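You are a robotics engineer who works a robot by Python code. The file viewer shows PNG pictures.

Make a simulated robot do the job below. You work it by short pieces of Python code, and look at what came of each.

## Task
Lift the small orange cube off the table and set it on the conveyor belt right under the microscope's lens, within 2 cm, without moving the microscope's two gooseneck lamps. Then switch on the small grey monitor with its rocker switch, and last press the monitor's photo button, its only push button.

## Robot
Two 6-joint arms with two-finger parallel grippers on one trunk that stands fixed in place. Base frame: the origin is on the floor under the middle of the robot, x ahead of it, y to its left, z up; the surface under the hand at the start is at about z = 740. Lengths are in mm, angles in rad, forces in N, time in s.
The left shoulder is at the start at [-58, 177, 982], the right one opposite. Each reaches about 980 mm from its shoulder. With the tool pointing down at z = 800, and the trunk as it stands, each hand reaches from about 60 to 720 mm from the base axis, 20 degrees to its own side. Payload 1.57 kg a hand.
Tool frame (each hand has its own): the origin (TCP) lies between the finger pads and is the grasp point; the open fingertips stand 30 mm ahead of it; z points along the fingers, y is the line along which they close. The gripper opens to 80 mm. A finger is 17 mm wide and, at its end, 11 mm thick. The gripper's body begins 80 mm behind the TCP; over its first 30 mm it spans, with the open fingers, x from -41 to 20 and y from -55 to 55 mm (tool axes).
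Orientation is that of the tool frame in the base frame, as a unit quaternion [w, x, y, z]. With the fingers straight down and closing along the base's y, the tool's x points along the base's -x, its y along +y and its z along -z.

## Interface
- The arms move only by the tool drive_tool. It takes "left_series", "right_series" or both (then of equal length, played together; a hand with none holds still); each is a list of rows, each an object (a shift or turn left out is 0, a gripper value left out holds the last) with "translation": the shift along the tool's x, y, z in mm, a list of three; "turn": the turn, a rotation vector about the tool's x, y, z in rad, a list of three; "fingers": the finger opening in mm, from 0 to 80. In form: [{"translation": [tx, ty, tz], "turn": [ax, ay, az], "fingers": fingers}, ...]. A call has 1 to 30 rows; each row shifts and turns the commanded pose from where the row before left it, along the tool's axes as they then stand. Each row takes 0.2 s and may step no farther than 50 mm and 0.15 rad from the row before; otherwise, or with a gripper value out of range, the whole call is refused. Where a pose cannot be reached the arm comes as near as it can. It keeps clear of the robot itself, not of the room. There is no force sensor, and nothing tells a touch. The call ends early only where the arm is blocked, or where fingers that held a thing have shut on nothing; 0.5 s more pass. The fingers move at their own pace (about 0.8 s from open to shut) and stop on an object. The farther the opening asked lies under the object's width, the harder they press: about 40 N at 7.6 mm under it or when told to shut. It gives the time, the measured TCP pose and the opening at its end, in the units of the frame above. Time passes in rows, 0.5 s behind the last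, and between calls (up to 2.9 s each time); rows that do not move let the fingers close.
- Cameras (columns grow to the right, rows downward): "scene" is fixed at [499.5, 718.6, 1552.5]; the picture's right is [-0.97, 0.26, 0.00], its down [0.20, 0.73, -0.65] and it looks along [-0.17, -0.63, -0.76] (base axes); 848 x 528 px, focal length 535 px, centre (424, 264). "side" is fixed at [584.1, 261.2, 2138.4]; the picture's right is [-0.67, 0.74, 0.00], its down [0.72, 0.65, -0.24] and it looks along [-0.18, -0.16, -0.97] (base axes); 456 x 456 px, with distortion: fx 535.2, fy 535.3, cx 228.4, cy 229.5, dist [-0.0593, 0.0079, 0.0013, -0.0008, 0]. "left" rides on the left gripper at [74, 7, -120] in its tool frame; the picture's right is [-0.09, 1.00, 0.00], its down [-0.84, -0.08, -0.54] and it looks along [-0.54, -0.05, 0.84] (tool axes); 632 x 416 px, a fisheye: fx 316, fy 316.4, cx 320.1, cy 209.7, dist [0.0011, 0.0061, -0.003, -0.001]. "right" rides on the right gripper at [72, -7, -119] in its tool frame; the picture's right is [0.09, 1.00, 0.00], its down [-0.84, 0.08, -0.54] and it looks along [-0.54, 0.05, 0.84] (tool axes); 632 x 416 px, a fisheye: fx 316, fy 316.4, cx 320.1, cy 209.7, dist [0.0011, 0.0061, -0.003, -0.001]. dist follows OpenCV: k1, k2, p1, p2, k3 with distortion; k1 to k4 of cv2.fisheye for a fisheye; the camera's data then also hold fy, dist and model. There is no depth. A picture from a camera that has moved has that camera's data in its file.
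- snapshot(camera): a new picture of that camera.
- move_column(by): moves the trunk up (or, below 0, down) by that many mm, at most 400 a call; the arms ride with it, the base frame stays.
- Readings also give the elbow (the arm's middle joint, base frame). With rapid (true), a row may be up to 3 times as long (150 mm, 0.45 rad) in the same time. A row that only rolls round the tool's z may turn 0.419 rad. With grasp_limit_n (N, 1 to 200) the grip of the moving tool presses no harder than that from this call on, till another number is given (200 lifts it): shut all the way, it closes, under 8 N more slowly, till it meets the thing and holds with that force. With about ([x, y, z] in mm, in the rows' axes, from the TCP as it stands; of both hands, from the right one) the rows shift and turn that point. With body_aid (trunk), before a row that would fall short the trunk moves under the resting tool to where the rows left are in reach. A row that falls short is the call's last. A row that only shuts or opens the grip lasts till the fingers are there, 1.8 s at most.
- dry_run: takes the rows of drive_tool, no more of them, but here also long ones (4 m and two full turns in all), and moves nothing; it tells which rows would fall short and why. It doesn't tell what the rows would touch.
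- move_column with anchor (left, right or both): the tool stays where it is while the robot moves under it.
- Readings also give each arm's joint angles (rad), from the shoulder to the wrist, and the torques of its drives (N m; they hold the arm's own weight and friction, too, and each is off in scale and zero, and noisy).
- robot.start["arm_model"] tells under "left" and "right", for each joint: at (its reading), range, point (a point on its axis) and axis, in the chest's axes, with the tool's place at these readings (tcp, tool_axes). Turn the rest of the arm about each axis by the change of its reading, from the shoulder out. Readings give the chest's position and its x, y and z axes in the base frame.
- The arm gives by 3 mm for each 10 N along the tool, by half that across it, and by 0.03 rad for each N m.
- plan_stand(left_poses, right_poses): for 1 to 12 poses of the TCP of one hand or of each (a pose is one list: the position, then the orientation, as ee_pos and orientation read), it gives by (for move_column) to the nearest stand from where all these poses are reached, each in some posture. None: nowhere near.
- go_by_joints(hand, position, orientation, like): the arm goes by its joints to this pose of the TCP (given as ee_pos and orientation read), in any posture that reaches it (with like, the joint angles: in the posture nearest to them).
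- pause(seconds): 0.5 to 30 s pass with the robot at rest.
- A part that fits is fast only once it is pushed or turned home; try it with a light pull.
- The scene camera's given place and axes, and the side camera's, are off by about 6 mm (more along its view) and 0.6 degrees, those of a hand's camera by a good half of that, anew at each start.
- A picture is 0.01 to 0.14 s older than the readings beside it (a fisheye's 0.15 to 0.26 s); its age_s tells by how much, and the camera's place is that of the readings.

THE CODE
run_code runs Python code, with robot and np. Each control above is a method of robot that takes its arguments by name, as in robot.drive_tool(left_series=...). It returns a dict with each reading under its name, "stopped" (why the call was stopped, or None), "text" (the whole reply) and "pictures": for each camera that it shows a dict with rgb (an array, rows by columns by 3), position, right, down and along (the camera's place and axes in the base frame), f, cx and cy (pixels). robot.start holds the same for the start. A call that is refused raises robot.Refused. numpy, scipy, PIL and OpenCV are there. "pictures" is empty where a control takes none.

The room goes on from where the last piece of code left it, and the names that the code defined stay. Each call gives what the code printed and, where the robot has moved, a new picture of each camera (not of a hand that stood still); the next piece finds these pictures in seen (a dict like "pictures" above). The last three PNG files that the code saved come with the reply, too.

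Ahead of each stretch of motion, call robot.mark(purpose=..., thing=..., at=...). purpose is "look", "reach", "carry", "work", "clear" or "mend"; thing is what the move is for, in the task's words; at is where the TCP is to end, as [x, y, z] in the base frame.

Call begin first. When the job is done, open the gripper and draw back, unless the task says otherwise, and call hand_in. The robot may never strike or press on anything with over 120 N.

Request:
begin()

```text
The code runs in /workdir/runs/start0.
t: 0.0
left_ee_pos: [280.4, 349.4, 1106.8]
left_orientation: [0.001, 0.0, 1.0, 0.0]
left_finger_gap: 79.7
left_joint angles: [0.548, -0.236, 0.0, 1.388, 0.079, 1.442, -0.552]
left_joint torques: [0.79, -6.6, 0.26, -7.96, 0.04, 0.01, 0.01]
left_elbow: [-75.5, 132.9, 1323.9]
right_ee_pos: [285.1, -280.0, 1014.5]
right_orientation: [-0.001, -0.001, 1.0, 0.001]
right_finger_gap: 80.0
right_joint angles: [0.328, -0.286, 0.0, 1.656, 0.049, 1.429, -0.333]
right_joint torques: [-0.2, -7.39, 0.15, -9.72, -0.01, 0.02, -0.07]
right_elbow: [-100.2, -143.8, 1324.4]
trunk travel left (down, up): [-265.0, 62.0]
chest position: [-87.5, 1.2, 986.4]
chest axes: [[0.9887, 0.0, -0.1498], [0.0, 1.0, 0.0], [0.1498, 0.0, 0.9887]]
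at 0 s; pictures: scene, right, left, side
```

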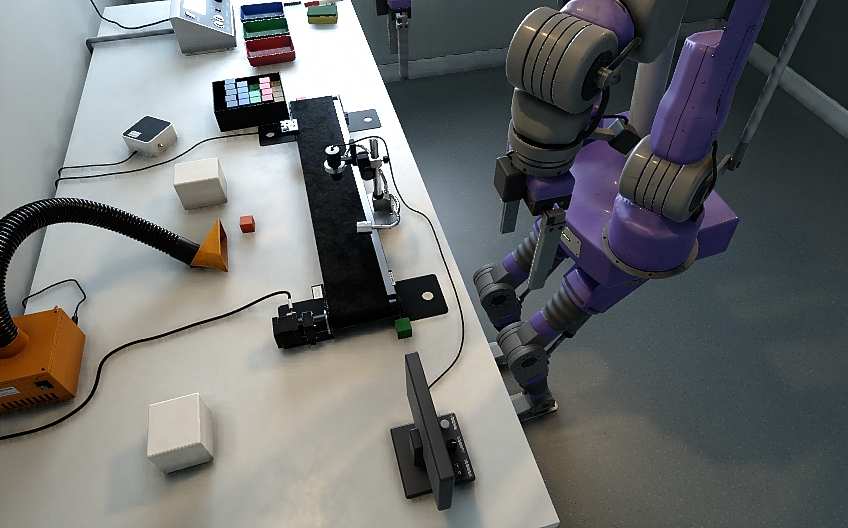

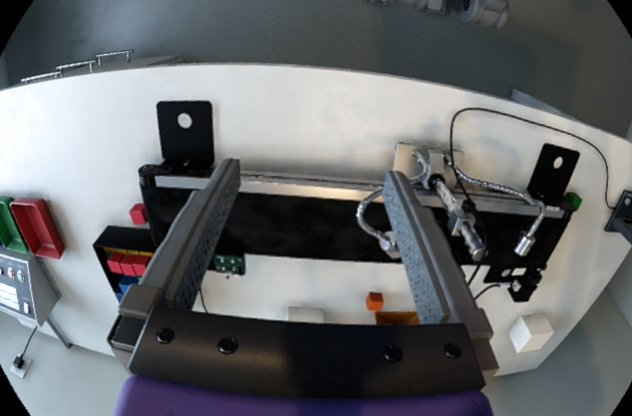

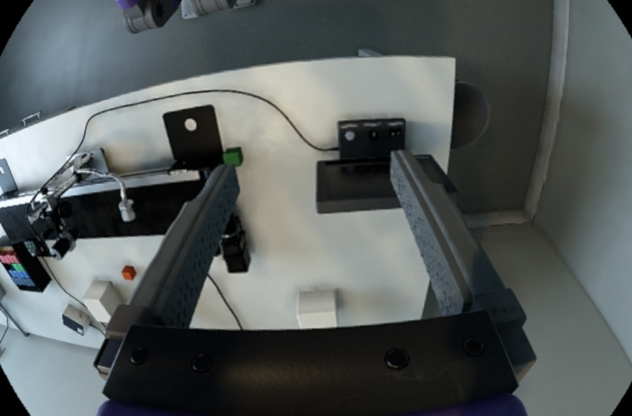

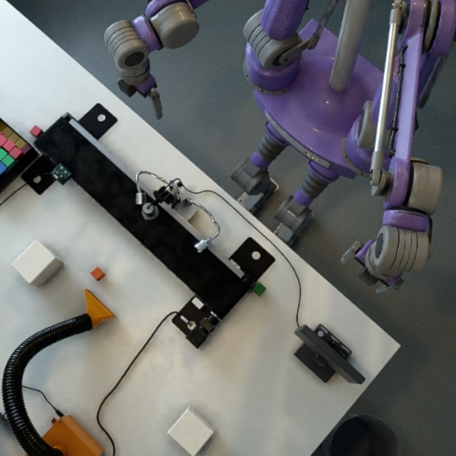

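```python
import cv2, json
from PIL import Image
from scipy.spatial.transform import Rotation as Rot
S=robot.start
print(S.keys())
for k,v in S['pictures'].items():
    print(k,{a:(b if a!='rgb' else b.shape) for a,b in v.items()})
print(S['arm_model'])
def crop(p,box,s,name):
    im=Image.fromarray(p['rgb']).crop(box)
    im=im.resize((int(im.width*s),int(im.height*s)),Image.BICUBIC); im.save(name)
P=S['pictures']
crop(P['scene'],(220,90,460,350),4,'a.png')
crop(P['side'],(70,140,290,330),5,'b.png')
crop(P['scene'],(370,330,510,528),5,'c.png')
```

```text
dict_keys(['stopped', 'text', 't', 'left_ee_pos', 'left_orientation', 'left_finger_gap', 'left_joint angles', 'left_joint torques', 'left_elbow', 'right_ee_pos', 'right_orientation', 'right_finger_gap', 'right_joint angles', 'right_joint torques', 'right_elbow', 'trunk travel left (down, up)', 'chest position', 'chest axes', 'pictures', 'arm_model'])
scene {'position': array([ 499.5,  718.6, 1552.5]), 'right': array([-0.9661,  0.2581,  0.    ]), 'down': array([ 0.1962,  0.7345, -0.6496]), 'along': array([-0.1677, -0.6276, -0.7603]), 'f': 534.8, 'cx': 424.0, 'cy': 264.0, 'age_s': 0.036, 'rgb': (528, 848, 3)}
right {'position': array([ 212.2, -285.2, 1134.9]), 'right': array([-0.0922,  0.9958, -0.001 ]), 'down': array([0.8375, 0.0781, 0.5409]), 'along': array([ 0.5386,  0.0491, -0.8411]), 'f': 316.0, 'cx': 320.1, 'cy': 209.7, 'fy': 316.4, 'dist': array([ 0.0011,  0.0061, -0.003 , -0.001 ]), 'model': 'fisheye', 'age_s': 0.193, 'rgb': (416, 632, 3)}
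left {'position': array([ 206.7,  356.9, 1228.1]), 'right': array([0.0926, 0.9957, 0.0019]), 'down': array([ 0.8369, -0.0789,  0.5416]), 'along': array([ 0.5394, -0.0486, -0.8406]), 'f': 316.0, 'cx': 320.1, 'cy': 209.7, 'fy': 316.4, 'dist': array([ 0.0011,  0.0061, -0.003 , -0.001 ]), 'model': 'fisheye', 'age_s': 0.212, 'rgb': (416, 632, 3)}
side {'position': array([ 584.1,  261.2, 2138.4]), 'right': array([-0.6726,  0.74  ,  0.    ]), 'down': array([ 0.7182,  0.6527, -0.2412]), 'along': array([-0.1785, -0.1622, -0.9705]), 'f': 535.2, 'cx': 228.4, 'cy': 229.5, 'fy': 535.3, 'dist': array([-0.0593,  0.0079,  0.0013, -0.0008,  0.    ]), 'model': 'radial', 'age_s': 0.024, 'rgb': (456, 456, 3)}
{'left': {'at': [0.54734, -0.23562, 0.0, 1.38684, 0.07819, 1.44217, -0.55222], 'range': [[-2.25147, 2.25147], [-0.90757, 1.46608], [0.0, 0.0], [0.48869, 2.9147], [-2.86234, 2.86234], [-2.00713, 2.00713], [-3.00197, 3.00197]], 'point': [[30.0, 176.6, -161.9], [30.0, 176.6, 0.0], [9.5, 164.1, 100.1], [-38.4, 134.9, 333.7], [227.5, 297.0, 391.7], [312.9, 349.0, 391.7], [322.7, 349.0, 327.4]], 'axis': [[0.0, 0.0, 1.0], [0.0, 0.0, 0.0], [0.0, 0.0, 0.0], [0.0, 0.0, 0.0], [-0.8539, -0.5204, 0.0], [-0.5188, 0.8513, -0.0781], [-0.1499, -0.0006, 0.9887]], 'slides': [False, False, False, False, False, False, False], 'tcp': [345.9, 349.1, 174.2], 'tool_axes': [[-0.9887, -0.0002, -0.1499], [-0.0003, 1.0, 0.0006], [0.1499, 0.0006, -0.9887]]}, 'right': {'at': [0.32865, -0.28658, 0.0, 1.65702, 0.048, 1.42908, -0.33283], 'range': [[-2.25147, 2.25147], [-0.90757, 1.46608], [0.0, 0.0], [0.48869, 2.9147], [-2.86234, 2.86234], [-2.00713, 2.00713], [-3.00197, 3.00197]], 'point': [[30.0, -176.6, -161.9], [30.0, -176.6, 0.0], [2.4, -167.2, 98.8], [-61.8, -145.2, 329.2], [236.9, -247.1, 301.9], [331.5, -279.4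, 301.9], [341.2, -279.4, 237.7]], 'axis': [[0.0, 0.0, -1.0], [0.0, 0.0, 0.0], [0.0, 0.0, 0.0], [0.0, 0.0, 0.0], [0.9465, -0.3228, 0.0], [0.3224, 0.9454, 0.048], [0.1491, -0.0006, -0.9888]], 'slides': [False, False, False, False, False, False, False], 'tcp': [364.3, -279.5, 84.4], 'tool_axes': [[-0.9888, -0.0008, -0.1491], [-0.0007, 1.0, -0.0008], [0.1491, -0.0006, -0.9888]]}}
at 0 s; pictures: a.png, b.png, c.png
```

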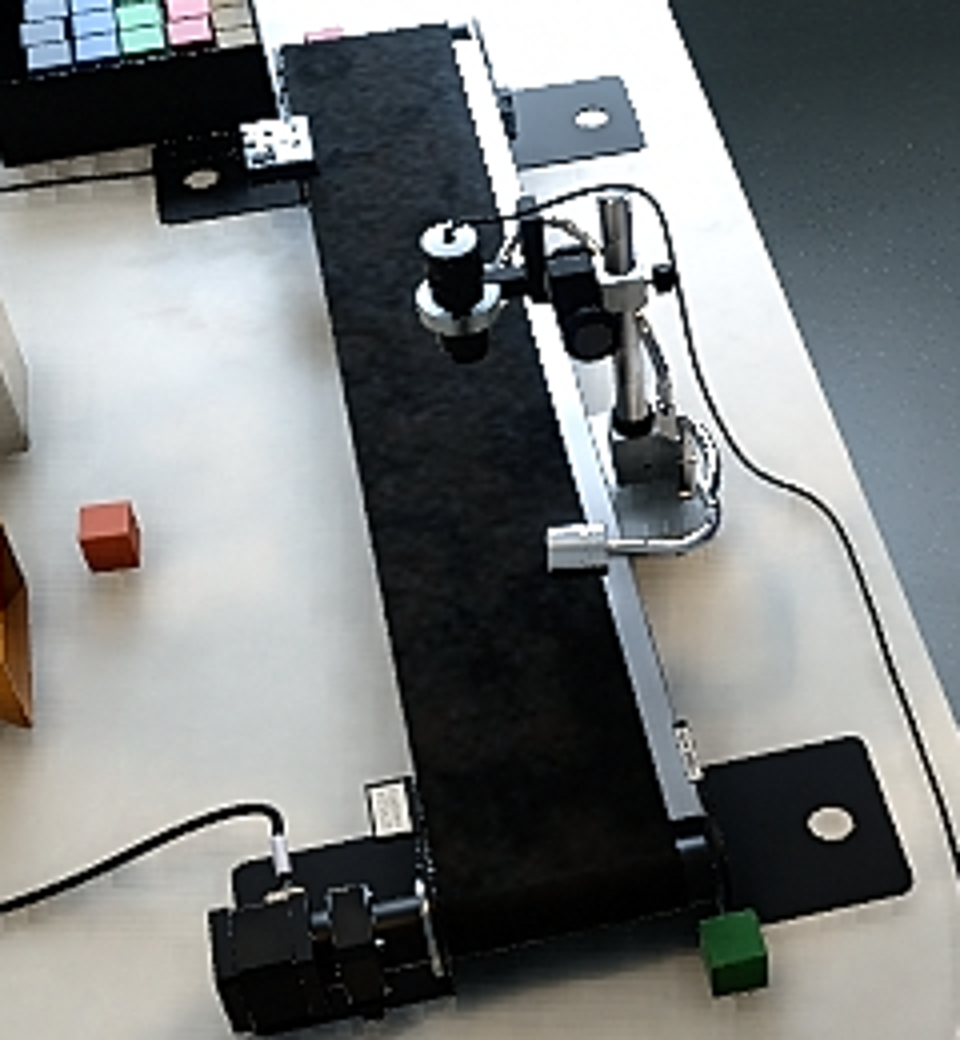

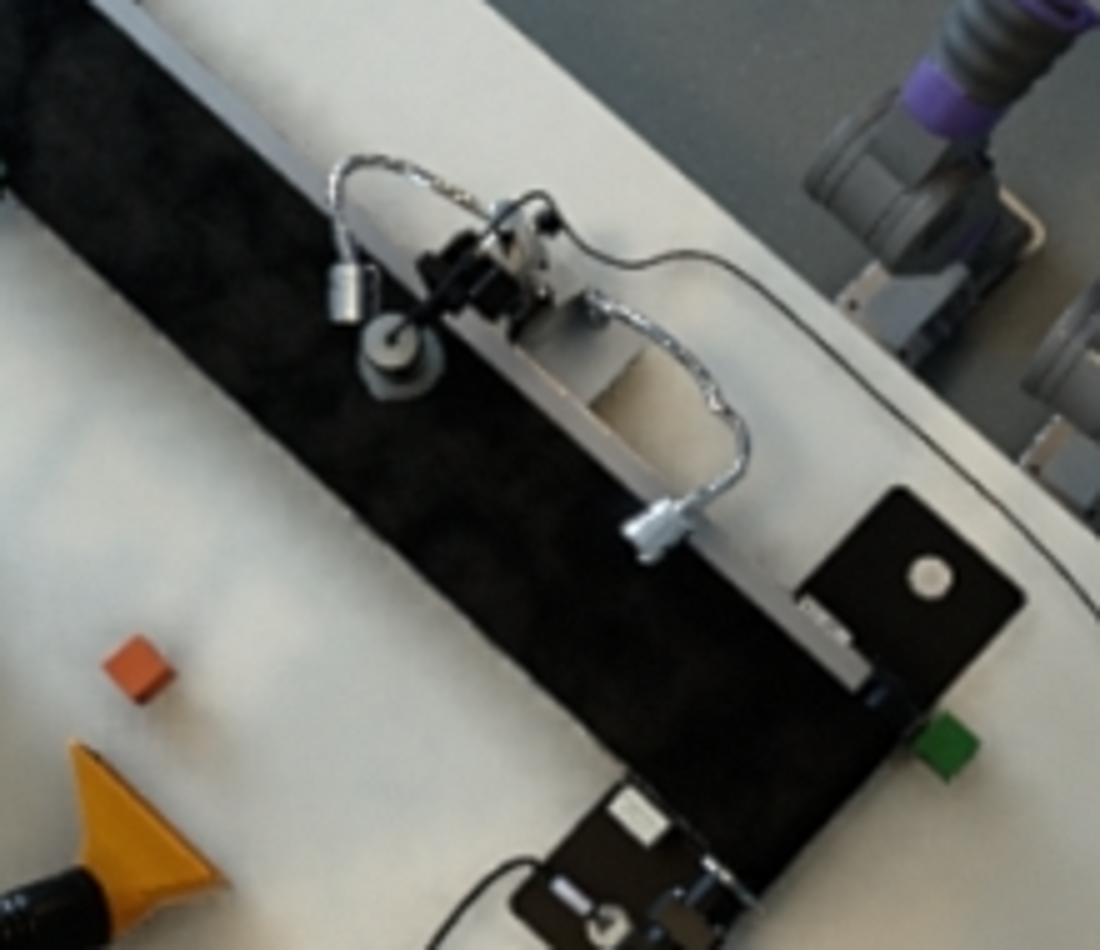

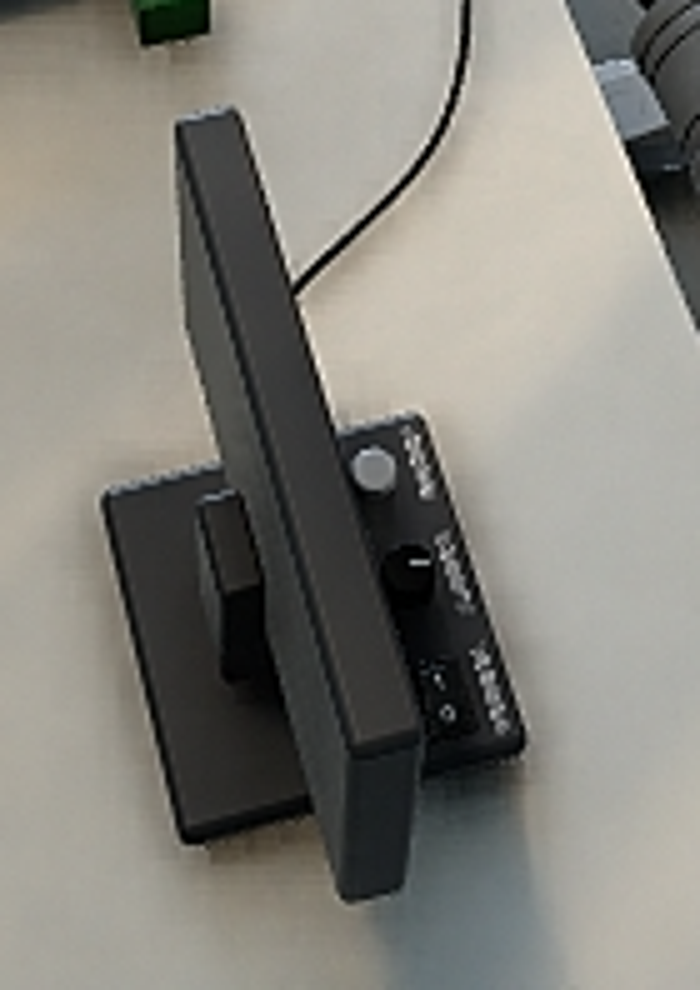

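```python
crop(P['right'],(330,120,590,340),4.5,'a.png')
crop(P['left'],(0,130,180,320),5.5,'b.png')
crop(P['left'],(300,100,470,230),6,'c.png')
```

```text
at 0 s; pictures: a.png, b.png, c.png
```

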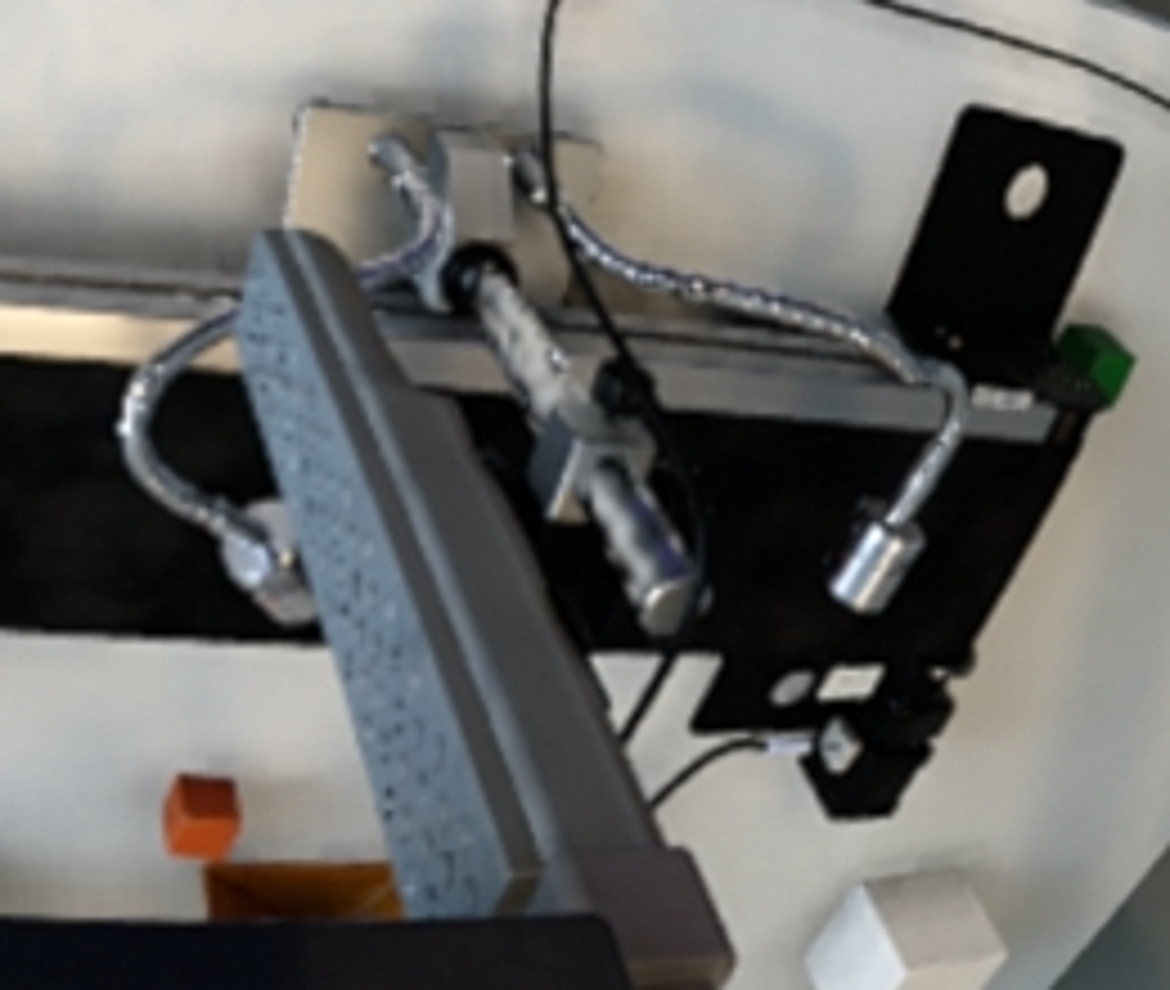

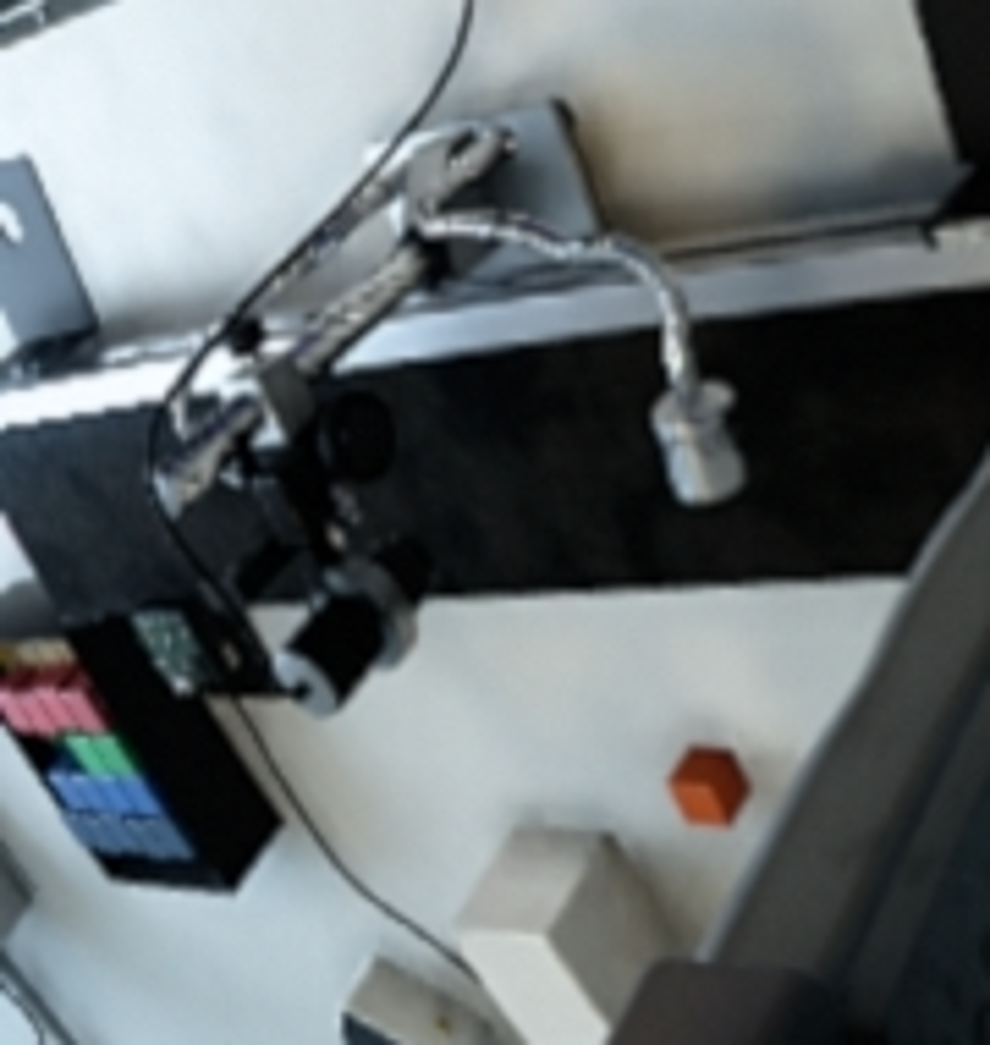

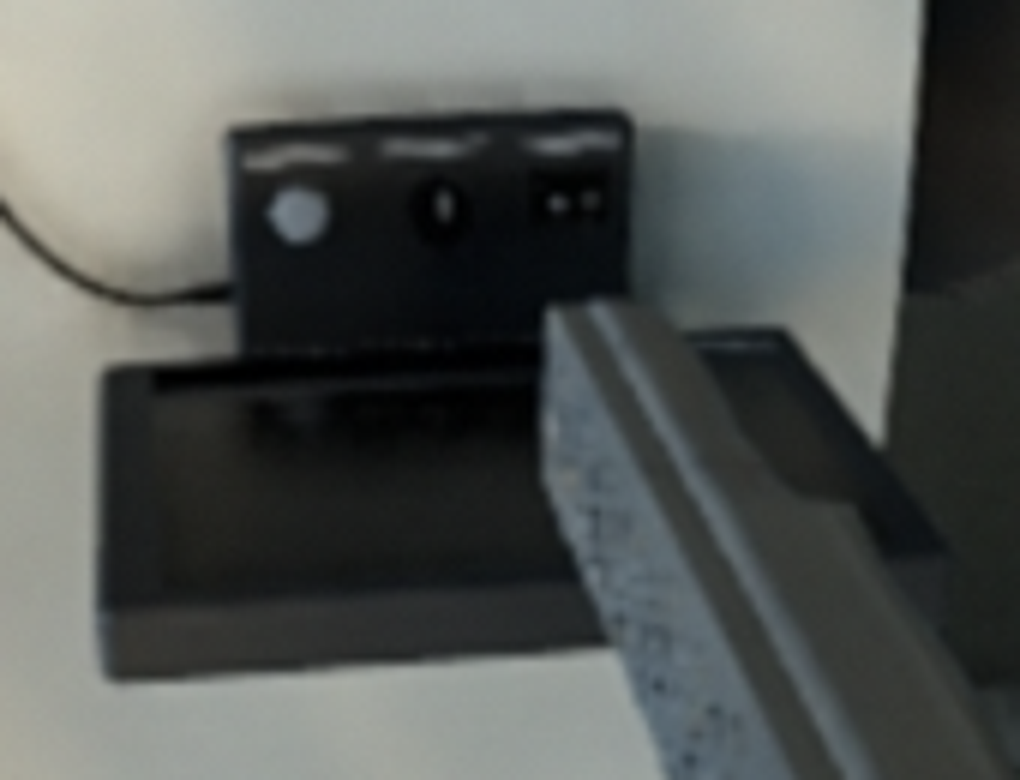

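```python
def ray(p,u,v):
    fx=p['f'];fy=p.get('fy',fx)
    K=np.array([[fx,0,p['cx']],[0,fy,p['cy']],[0,0,1.]])
    pt=np.array([[[u,v]]],float)
    m=p.get('model')
    if m=='fisheye':
        x=(u-p['cx'])/fx;y=(v-p['cy'])/fy
        td=np.hypot(x,y);th=td;k=p['dist']
        for i in range(20):
            th=td/(1+k[0]*th**2+k[1]*th**4+k[2]*th**6+k[3]*th**8)
        c=np.array([np.sin(th)*x/max(td,1e-9),np.sin(th)*y/max(td,1e-9),np.cos(th)])
    elif m=='radial':
        x,y=cv2.undistortPoints(pt,K,np.array(p['dist']))[0,0]; c=np.array([x,y,1])
    else:
        c=np.array([(u-p['cx'])/fx,(v-p['cy'])/fy,1])
    d=c[0]*np.array(p['right'])+c[1]*np.array(p['down'])+c[2]*np.array(p['along'])
    return np.array(p['position'],float),d/np.linalg.norm(d)
def proj(p,X):
    X=np.atleast_2d(X).astype(float)
    d=X-p['position']; c=np.stack([d@p['right'],d@p['down'],d@p['along']],1)
    fx=p['f'];fy=p.get('fy',fx);m=p.get('model')
    if m=='fisheye':
        r=np.hypot(c[:,0],c[:,1]);th=np.arctan2(r,c[:,2]);k=p['dist']
        td=th*(1+k[0]*th**2+k[1]*th**4+k[2]*th**6+k[3]*th**8)
        x=td*c[:,0]/r;y=td*c[:,1]/r
    else:
        x=c[:,0]/c[:,2];y=c[:,1]/c[:,2]
        if m=='radial':
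            k1,k2,p1,p2,k3=p['dist'];r2=x*x+y*y;g=1+k1*r2+k2*r2**2+k3*r2**3
            x,y=x*g+2*p1*x*y+p2*(r2+2*x*x),y*g+p1*(r2+2*y*y)+2*p2*x*y
    return np.stack([fx*x+p['cx'],fy*y+p['cy']],1)
def onz(p,u,v,z):
    o,d=ray(p,u,v);return o+d*(z-o[2])/d[2]
def tri(obs):
    A=np.zeros((3,3));b=np.zeros(3);rs=[ray(*o) for o in obs]
    for o,d in rs:
        M=np.eye(3)-np.outer(d,d);A+=M;b+=M@o
    X=np.linalg.solve(A,b)
    return X.round(1),[round(float(np.linalg.norm(np.cross(X-o,d))),1) for o,d in rs]
np.set_printoptions(suppress=True,precision=3,linewidth=150)
sc=lambda U,V:(P['scene'],220+U/4,90+V/4)
sd=lambda U,V:(P['side'],70+U/5,140+V/5)
rt=lambda U,V:(P['right'],330+U/4.5,120+V/4.5)
lf=lambda U,V:(P['left'],U/5.5,130+V/5.5)
sc2=lambda U,V:(P['scene'],370+U/5,330+V/5)
lf2=lambda U,V:(P['left'],300+U/6,100+V/6)
print('cube',tri([sc(110,537),sd(139,669),rt(202,817),lf(709,787)]))
print('green',tri([sc(734,952),sd(947,745),rt(1098,362),(P['left'],233,157)]))
print('hole L',tri([sc(830,823),sd(930,577),rt(1026,191),(P['left'],191,124.5)]))
print('hole R',tri([sc(591,118),(P['side'],101,118),(P['right'],185,121)]))
print('scope top',tri([sc(448,240),sd(390,342),lf(303,686)]))
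print('scope ring',tri([sc(457,303),sd(401,358),lf(365,610)]))
print('scope bottom',tri([sc(466,348),lf(412,555)]))
print('post top',tri([sc(614,200),rt(668,606),lf(175,495)]))
print('lampL head',tri([sc(577,546),sd(657,528),rt(877,566),lf(700,452)]))
print('lampR head',tri([sd(346,292),rt(265,570)]))
print('button',tri([sc2(374,468),lf2(298,213)]))
print('knob',tri([sc2(408,565),lf2(440,208)]))
print('I',tri([sc2(438,679),lf2(558,204)]))
print('O',tri([sc2(448,713),lf2(591,201)]))
```

```text
cube (array([ 649.1, -144.1,  754.3]), [4.1, 1.6, 1.5, 4.3])
green (array([395. , 194.3, 751.4]), [2.3, 3.0, 1.0, 0.4])
hole L (array([332.8, 126.8, 737.8]), [2.1, 4.1, 4.0, 2.0])
hole R (array([ 334.2, -454.5,  750.8]), [2.6, 4.1, 1.9])
scope top (array([ 451.6, -118.7,  925.8]), [4.4, 2.3, 4.6])
scope ring (array([ 451.1, -120.7,  886.6]), [5.2, 3.0, 3.6])
scope bottom (array([ 454.6, -134. ,  847.2]), [1.4, 1.4])
post top (array([ 374.6, -122.6,  932.2]), [2.8, 2.6, 2.9])
lampL head (array([425.6,  20.9, 848.6]), [1.5, 4.8, 3.5, 1.3])
lampR head (array([ 439.9, -178.9,  845.8]), [3.1, 3.1])
button (array([376.4, 387.7, 757.5]), [1.3, 1.3])
knob (array([375.6, 423.6, 765.1]), [2.3, 2.3])
I (array([377.1, 456.4, 761.1]), [1.3, 1.3])
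O (array([377.1, 465.9, 759.5]), [1.0, 1.0])
at 0 s; pictures: none, as the robot has not moved
```

```python
def crop(p,box,s,name,g=1.0,grid=None,pts=None):
    a=(255*(p['rgb']/255.)**g).astype(np.uint8)
    im=Image.fromarray(a).crop(box)
    im=im.resize((int(im.width*s),int(im.height*s)),Image.BICUBIC)
    a=np.array(im)
    if grid:
        for x in range(-(-box[0]//grid)*grid,box[2],grid):
            X=int((x-box[0])*s);cv2.line(a,(X,0),(X,8),(255,255,0),1);cv2.putText(a,str(x),(X+2,20),0,0.4,(255,255,0),1)
            for y in range(-(-box[1]//grid)*grid,box[3],grid):
                Y=int((y-box[1])*s);cv2.circle(a,(X,Y),1,(255,255,0),-1)
        for y in range(-(-box[1]//grid)*grid,box[3],grid):
            Y=int((y-box[1])*s);cv2.line(a,(0,Y),(8,Y),(255,255,0),1);cv2.putText(a,str(y),(10,Y+4),0,0.4,(255,255,0),1)
    if pts is not None:
        for u,v in proj(p,pts):
            cv2.circle(a,(int((u-box[0])*s),int((v-box[1])*s)),2,(255,0,255),-1)
    Image.fromarray(a).save(name)
crop(P['scene'],(310,125,410,245),9,'a.png',0.5,10)
crop(P['left'],(15,175,105,270),11,'b.png',0.5,10)
crop(P['side'],(125,160,225,260),10,'c.png',0.5,10)
```

```text
at 0 s; pictures: a.png, b.png, c.png
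```

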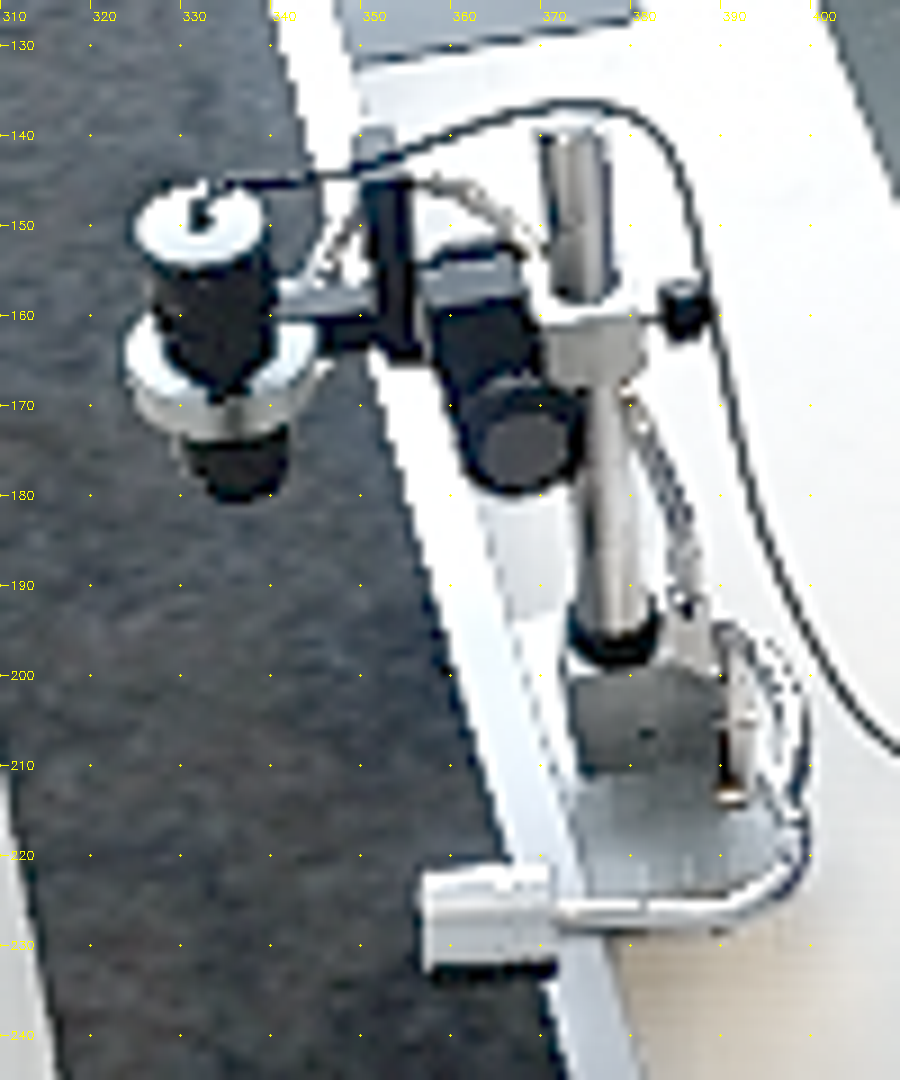

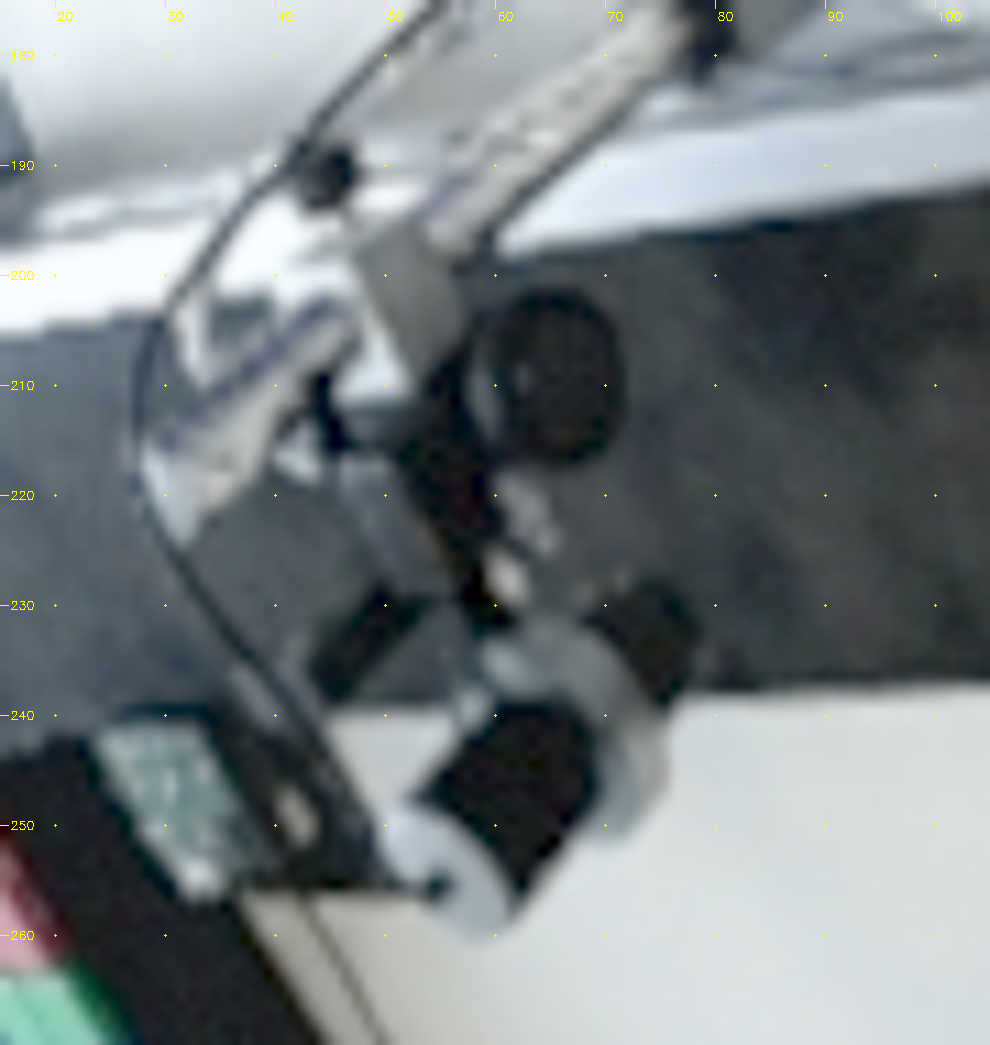

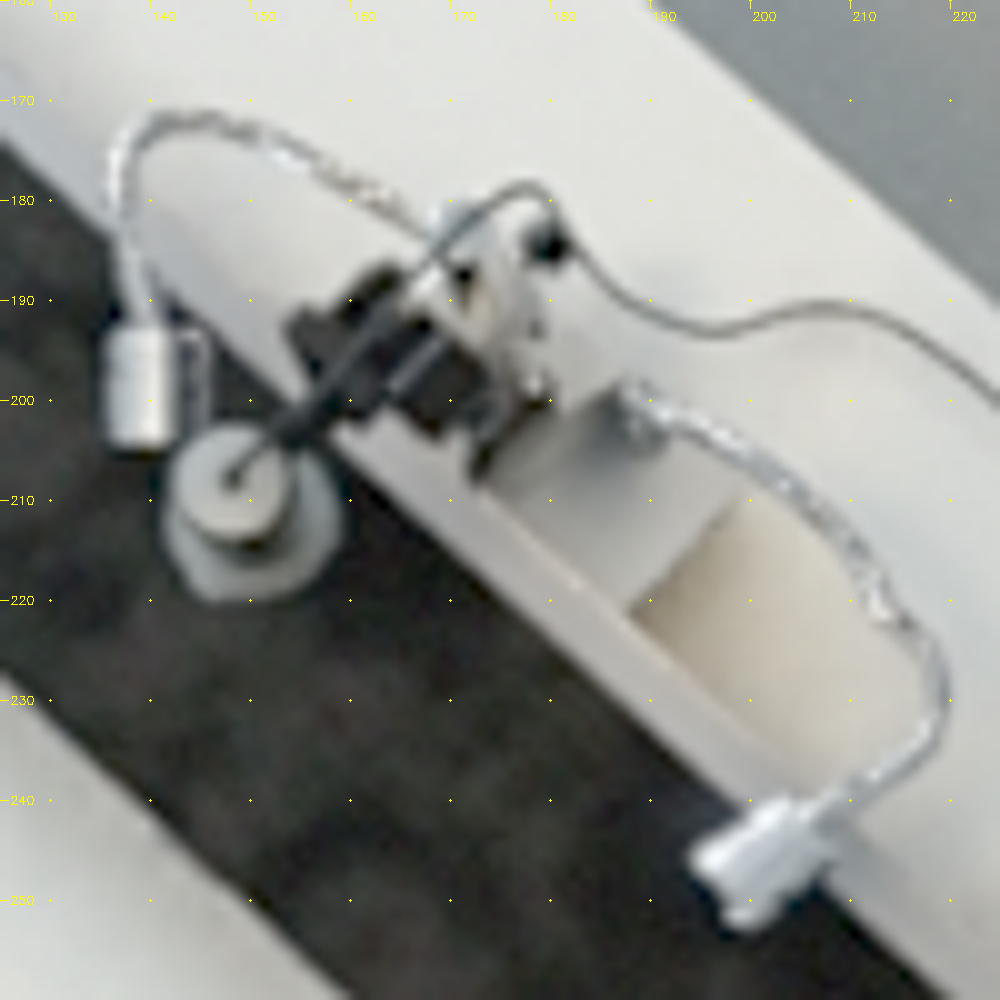

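```python
crop(P['scene'],(130,140,460,480),3.5,'a.png',0.6,20)
crop(P['left'],(60,40,470,340),3.2,'b.png',0.6,20)
crop(P['side'],(0,90,410,456),3.2,'c.png',0.6,20)
```

```text
at 0 s; pictures: a.png, b.png, c.png
```

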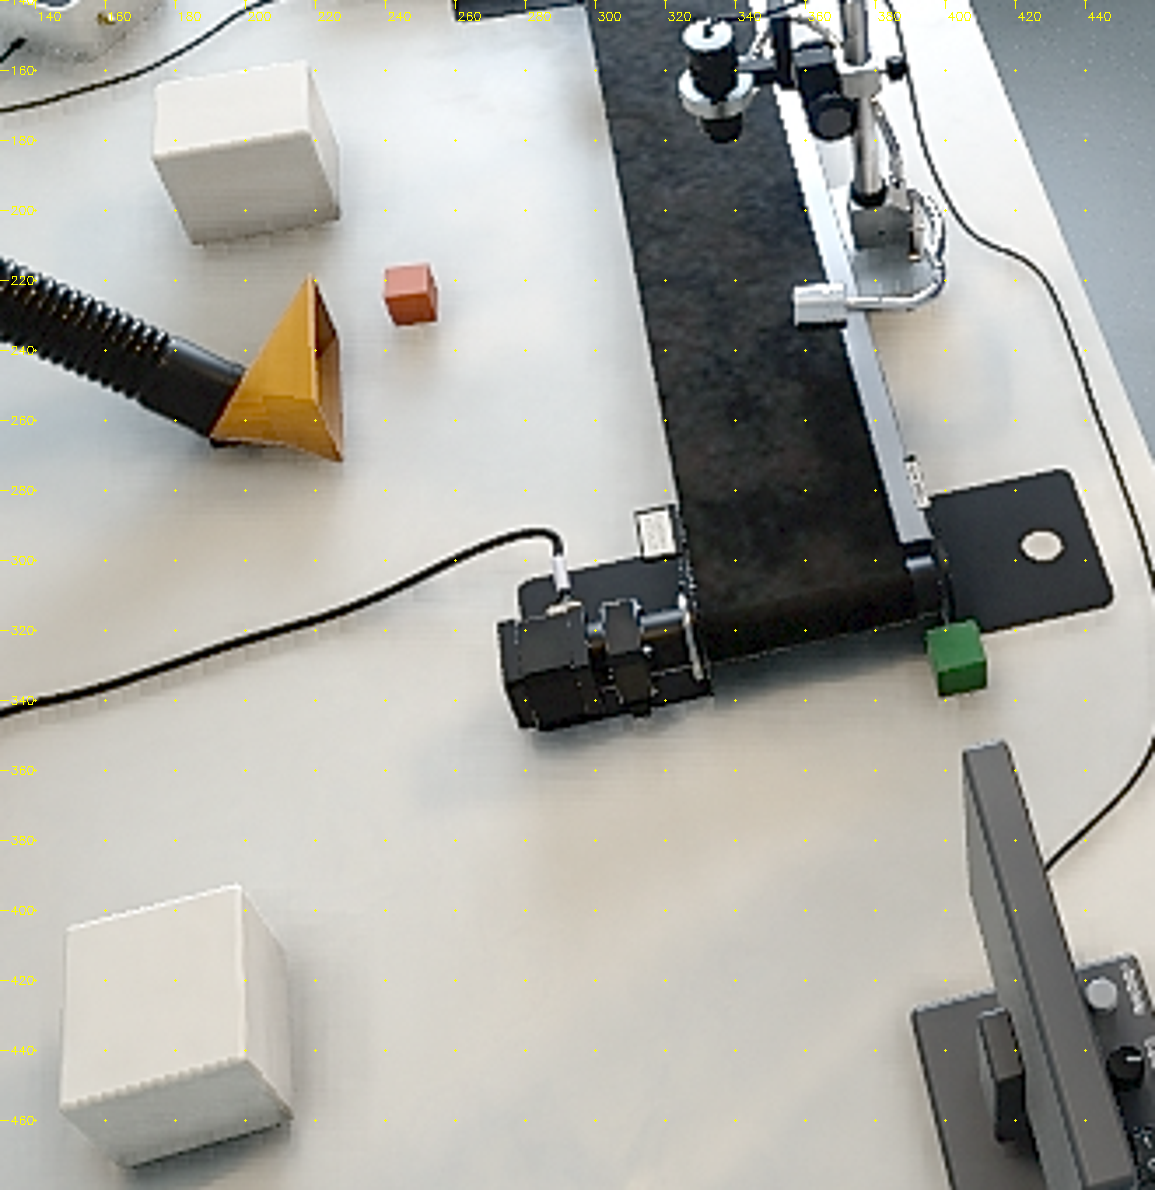

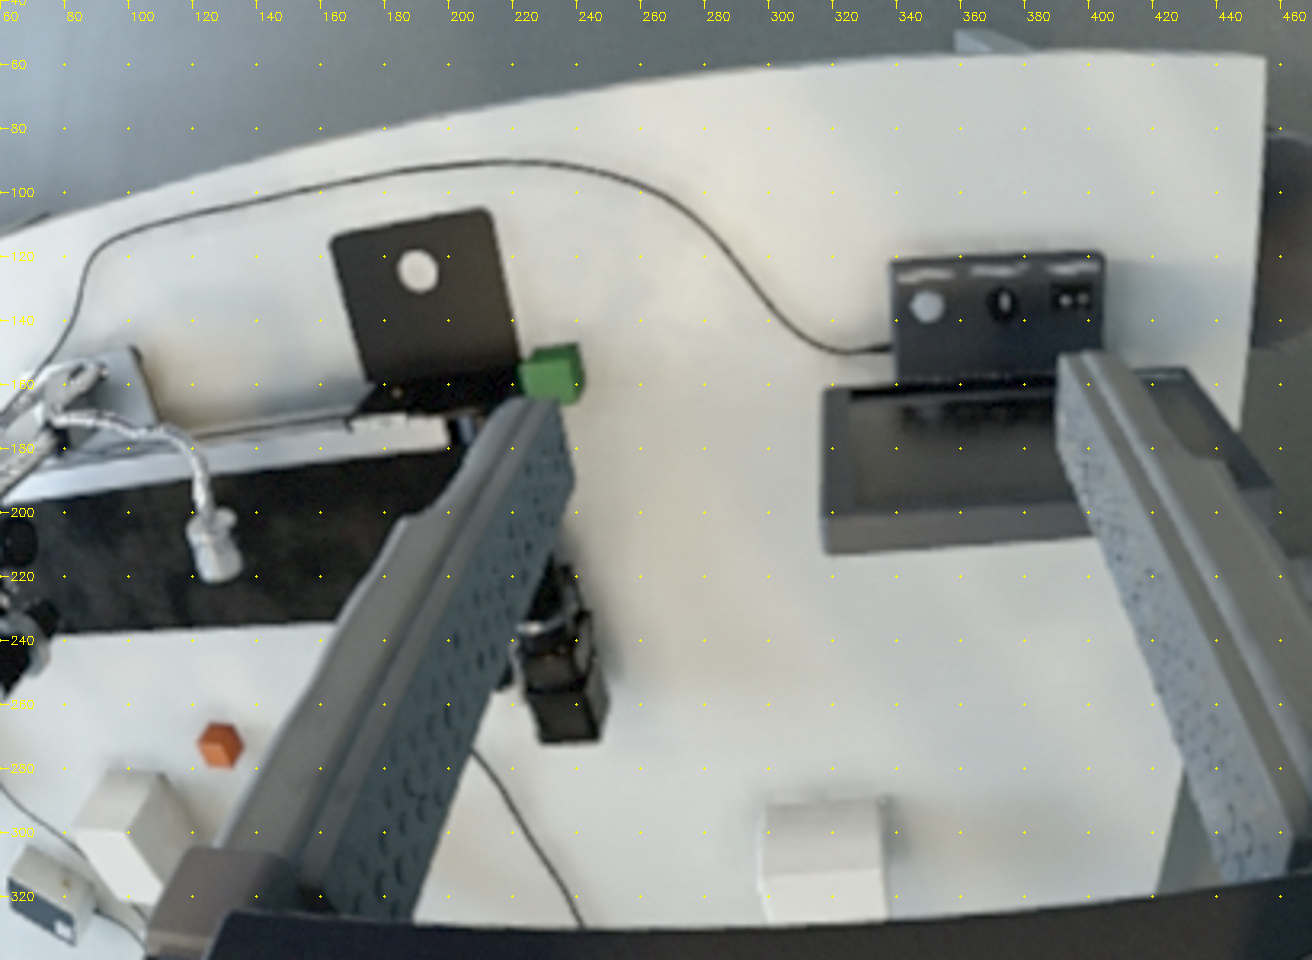

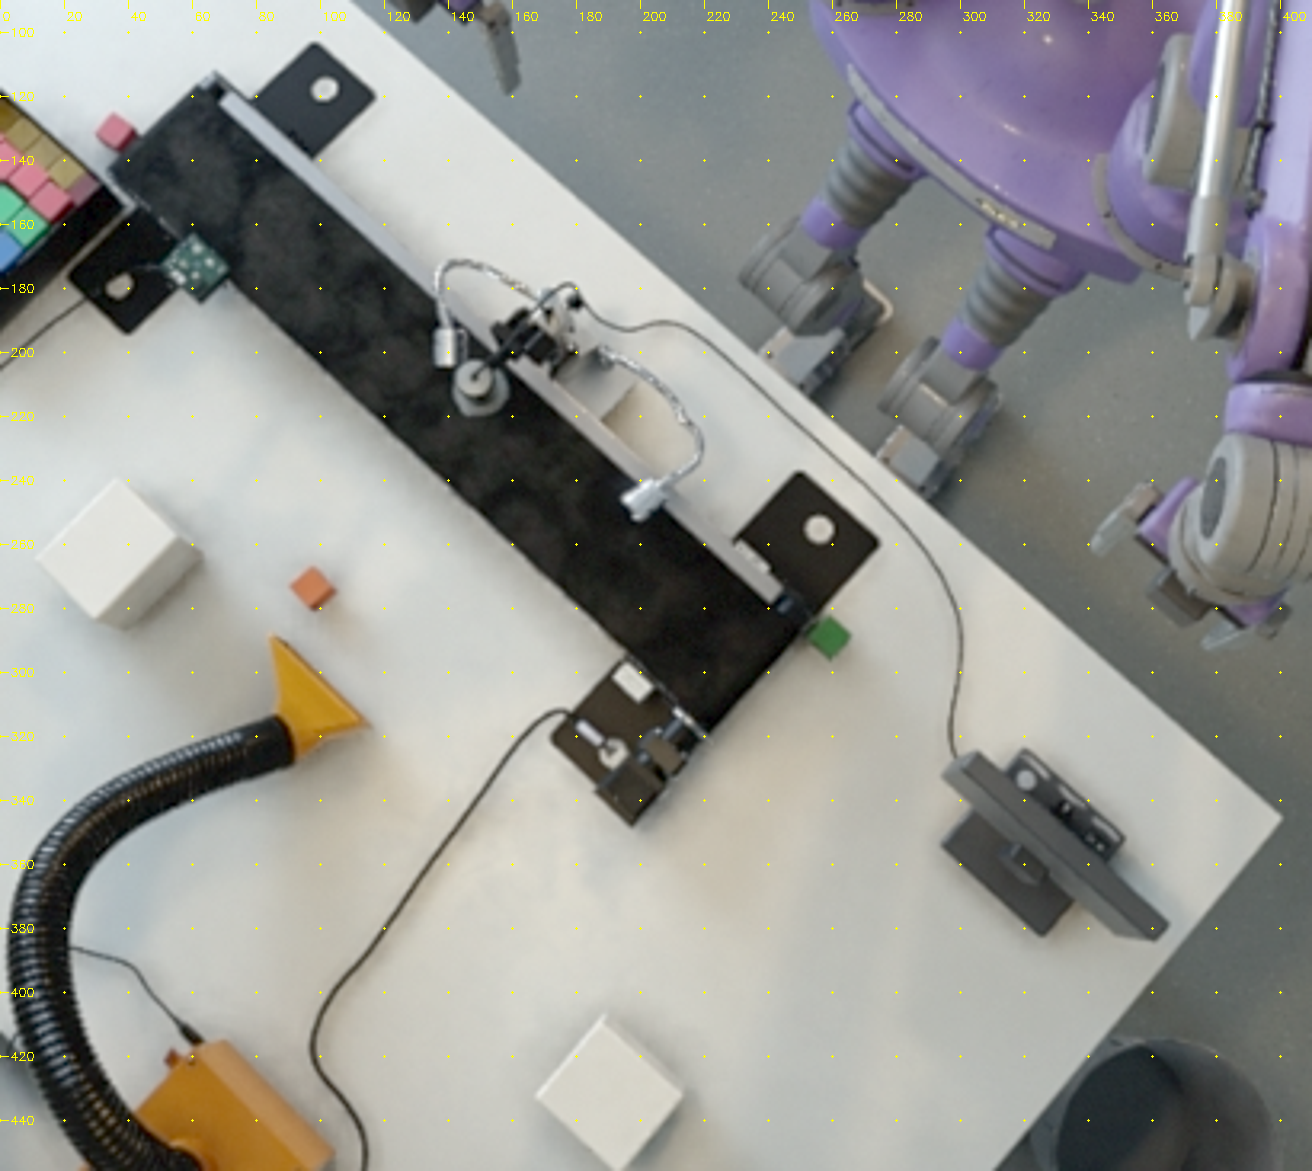

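```python
crop(P['right'],(80,80,632,360),2.6,'a.png',0.6,20)
crop(P['scene'],(160,60,400,290),5,'b.png',0.6,20)
crop(P['side'],(0,95,130,330),5,'c.png',0.6,20)
```

```text
at 0 s; pictures: a.png, b.png, c.png
```

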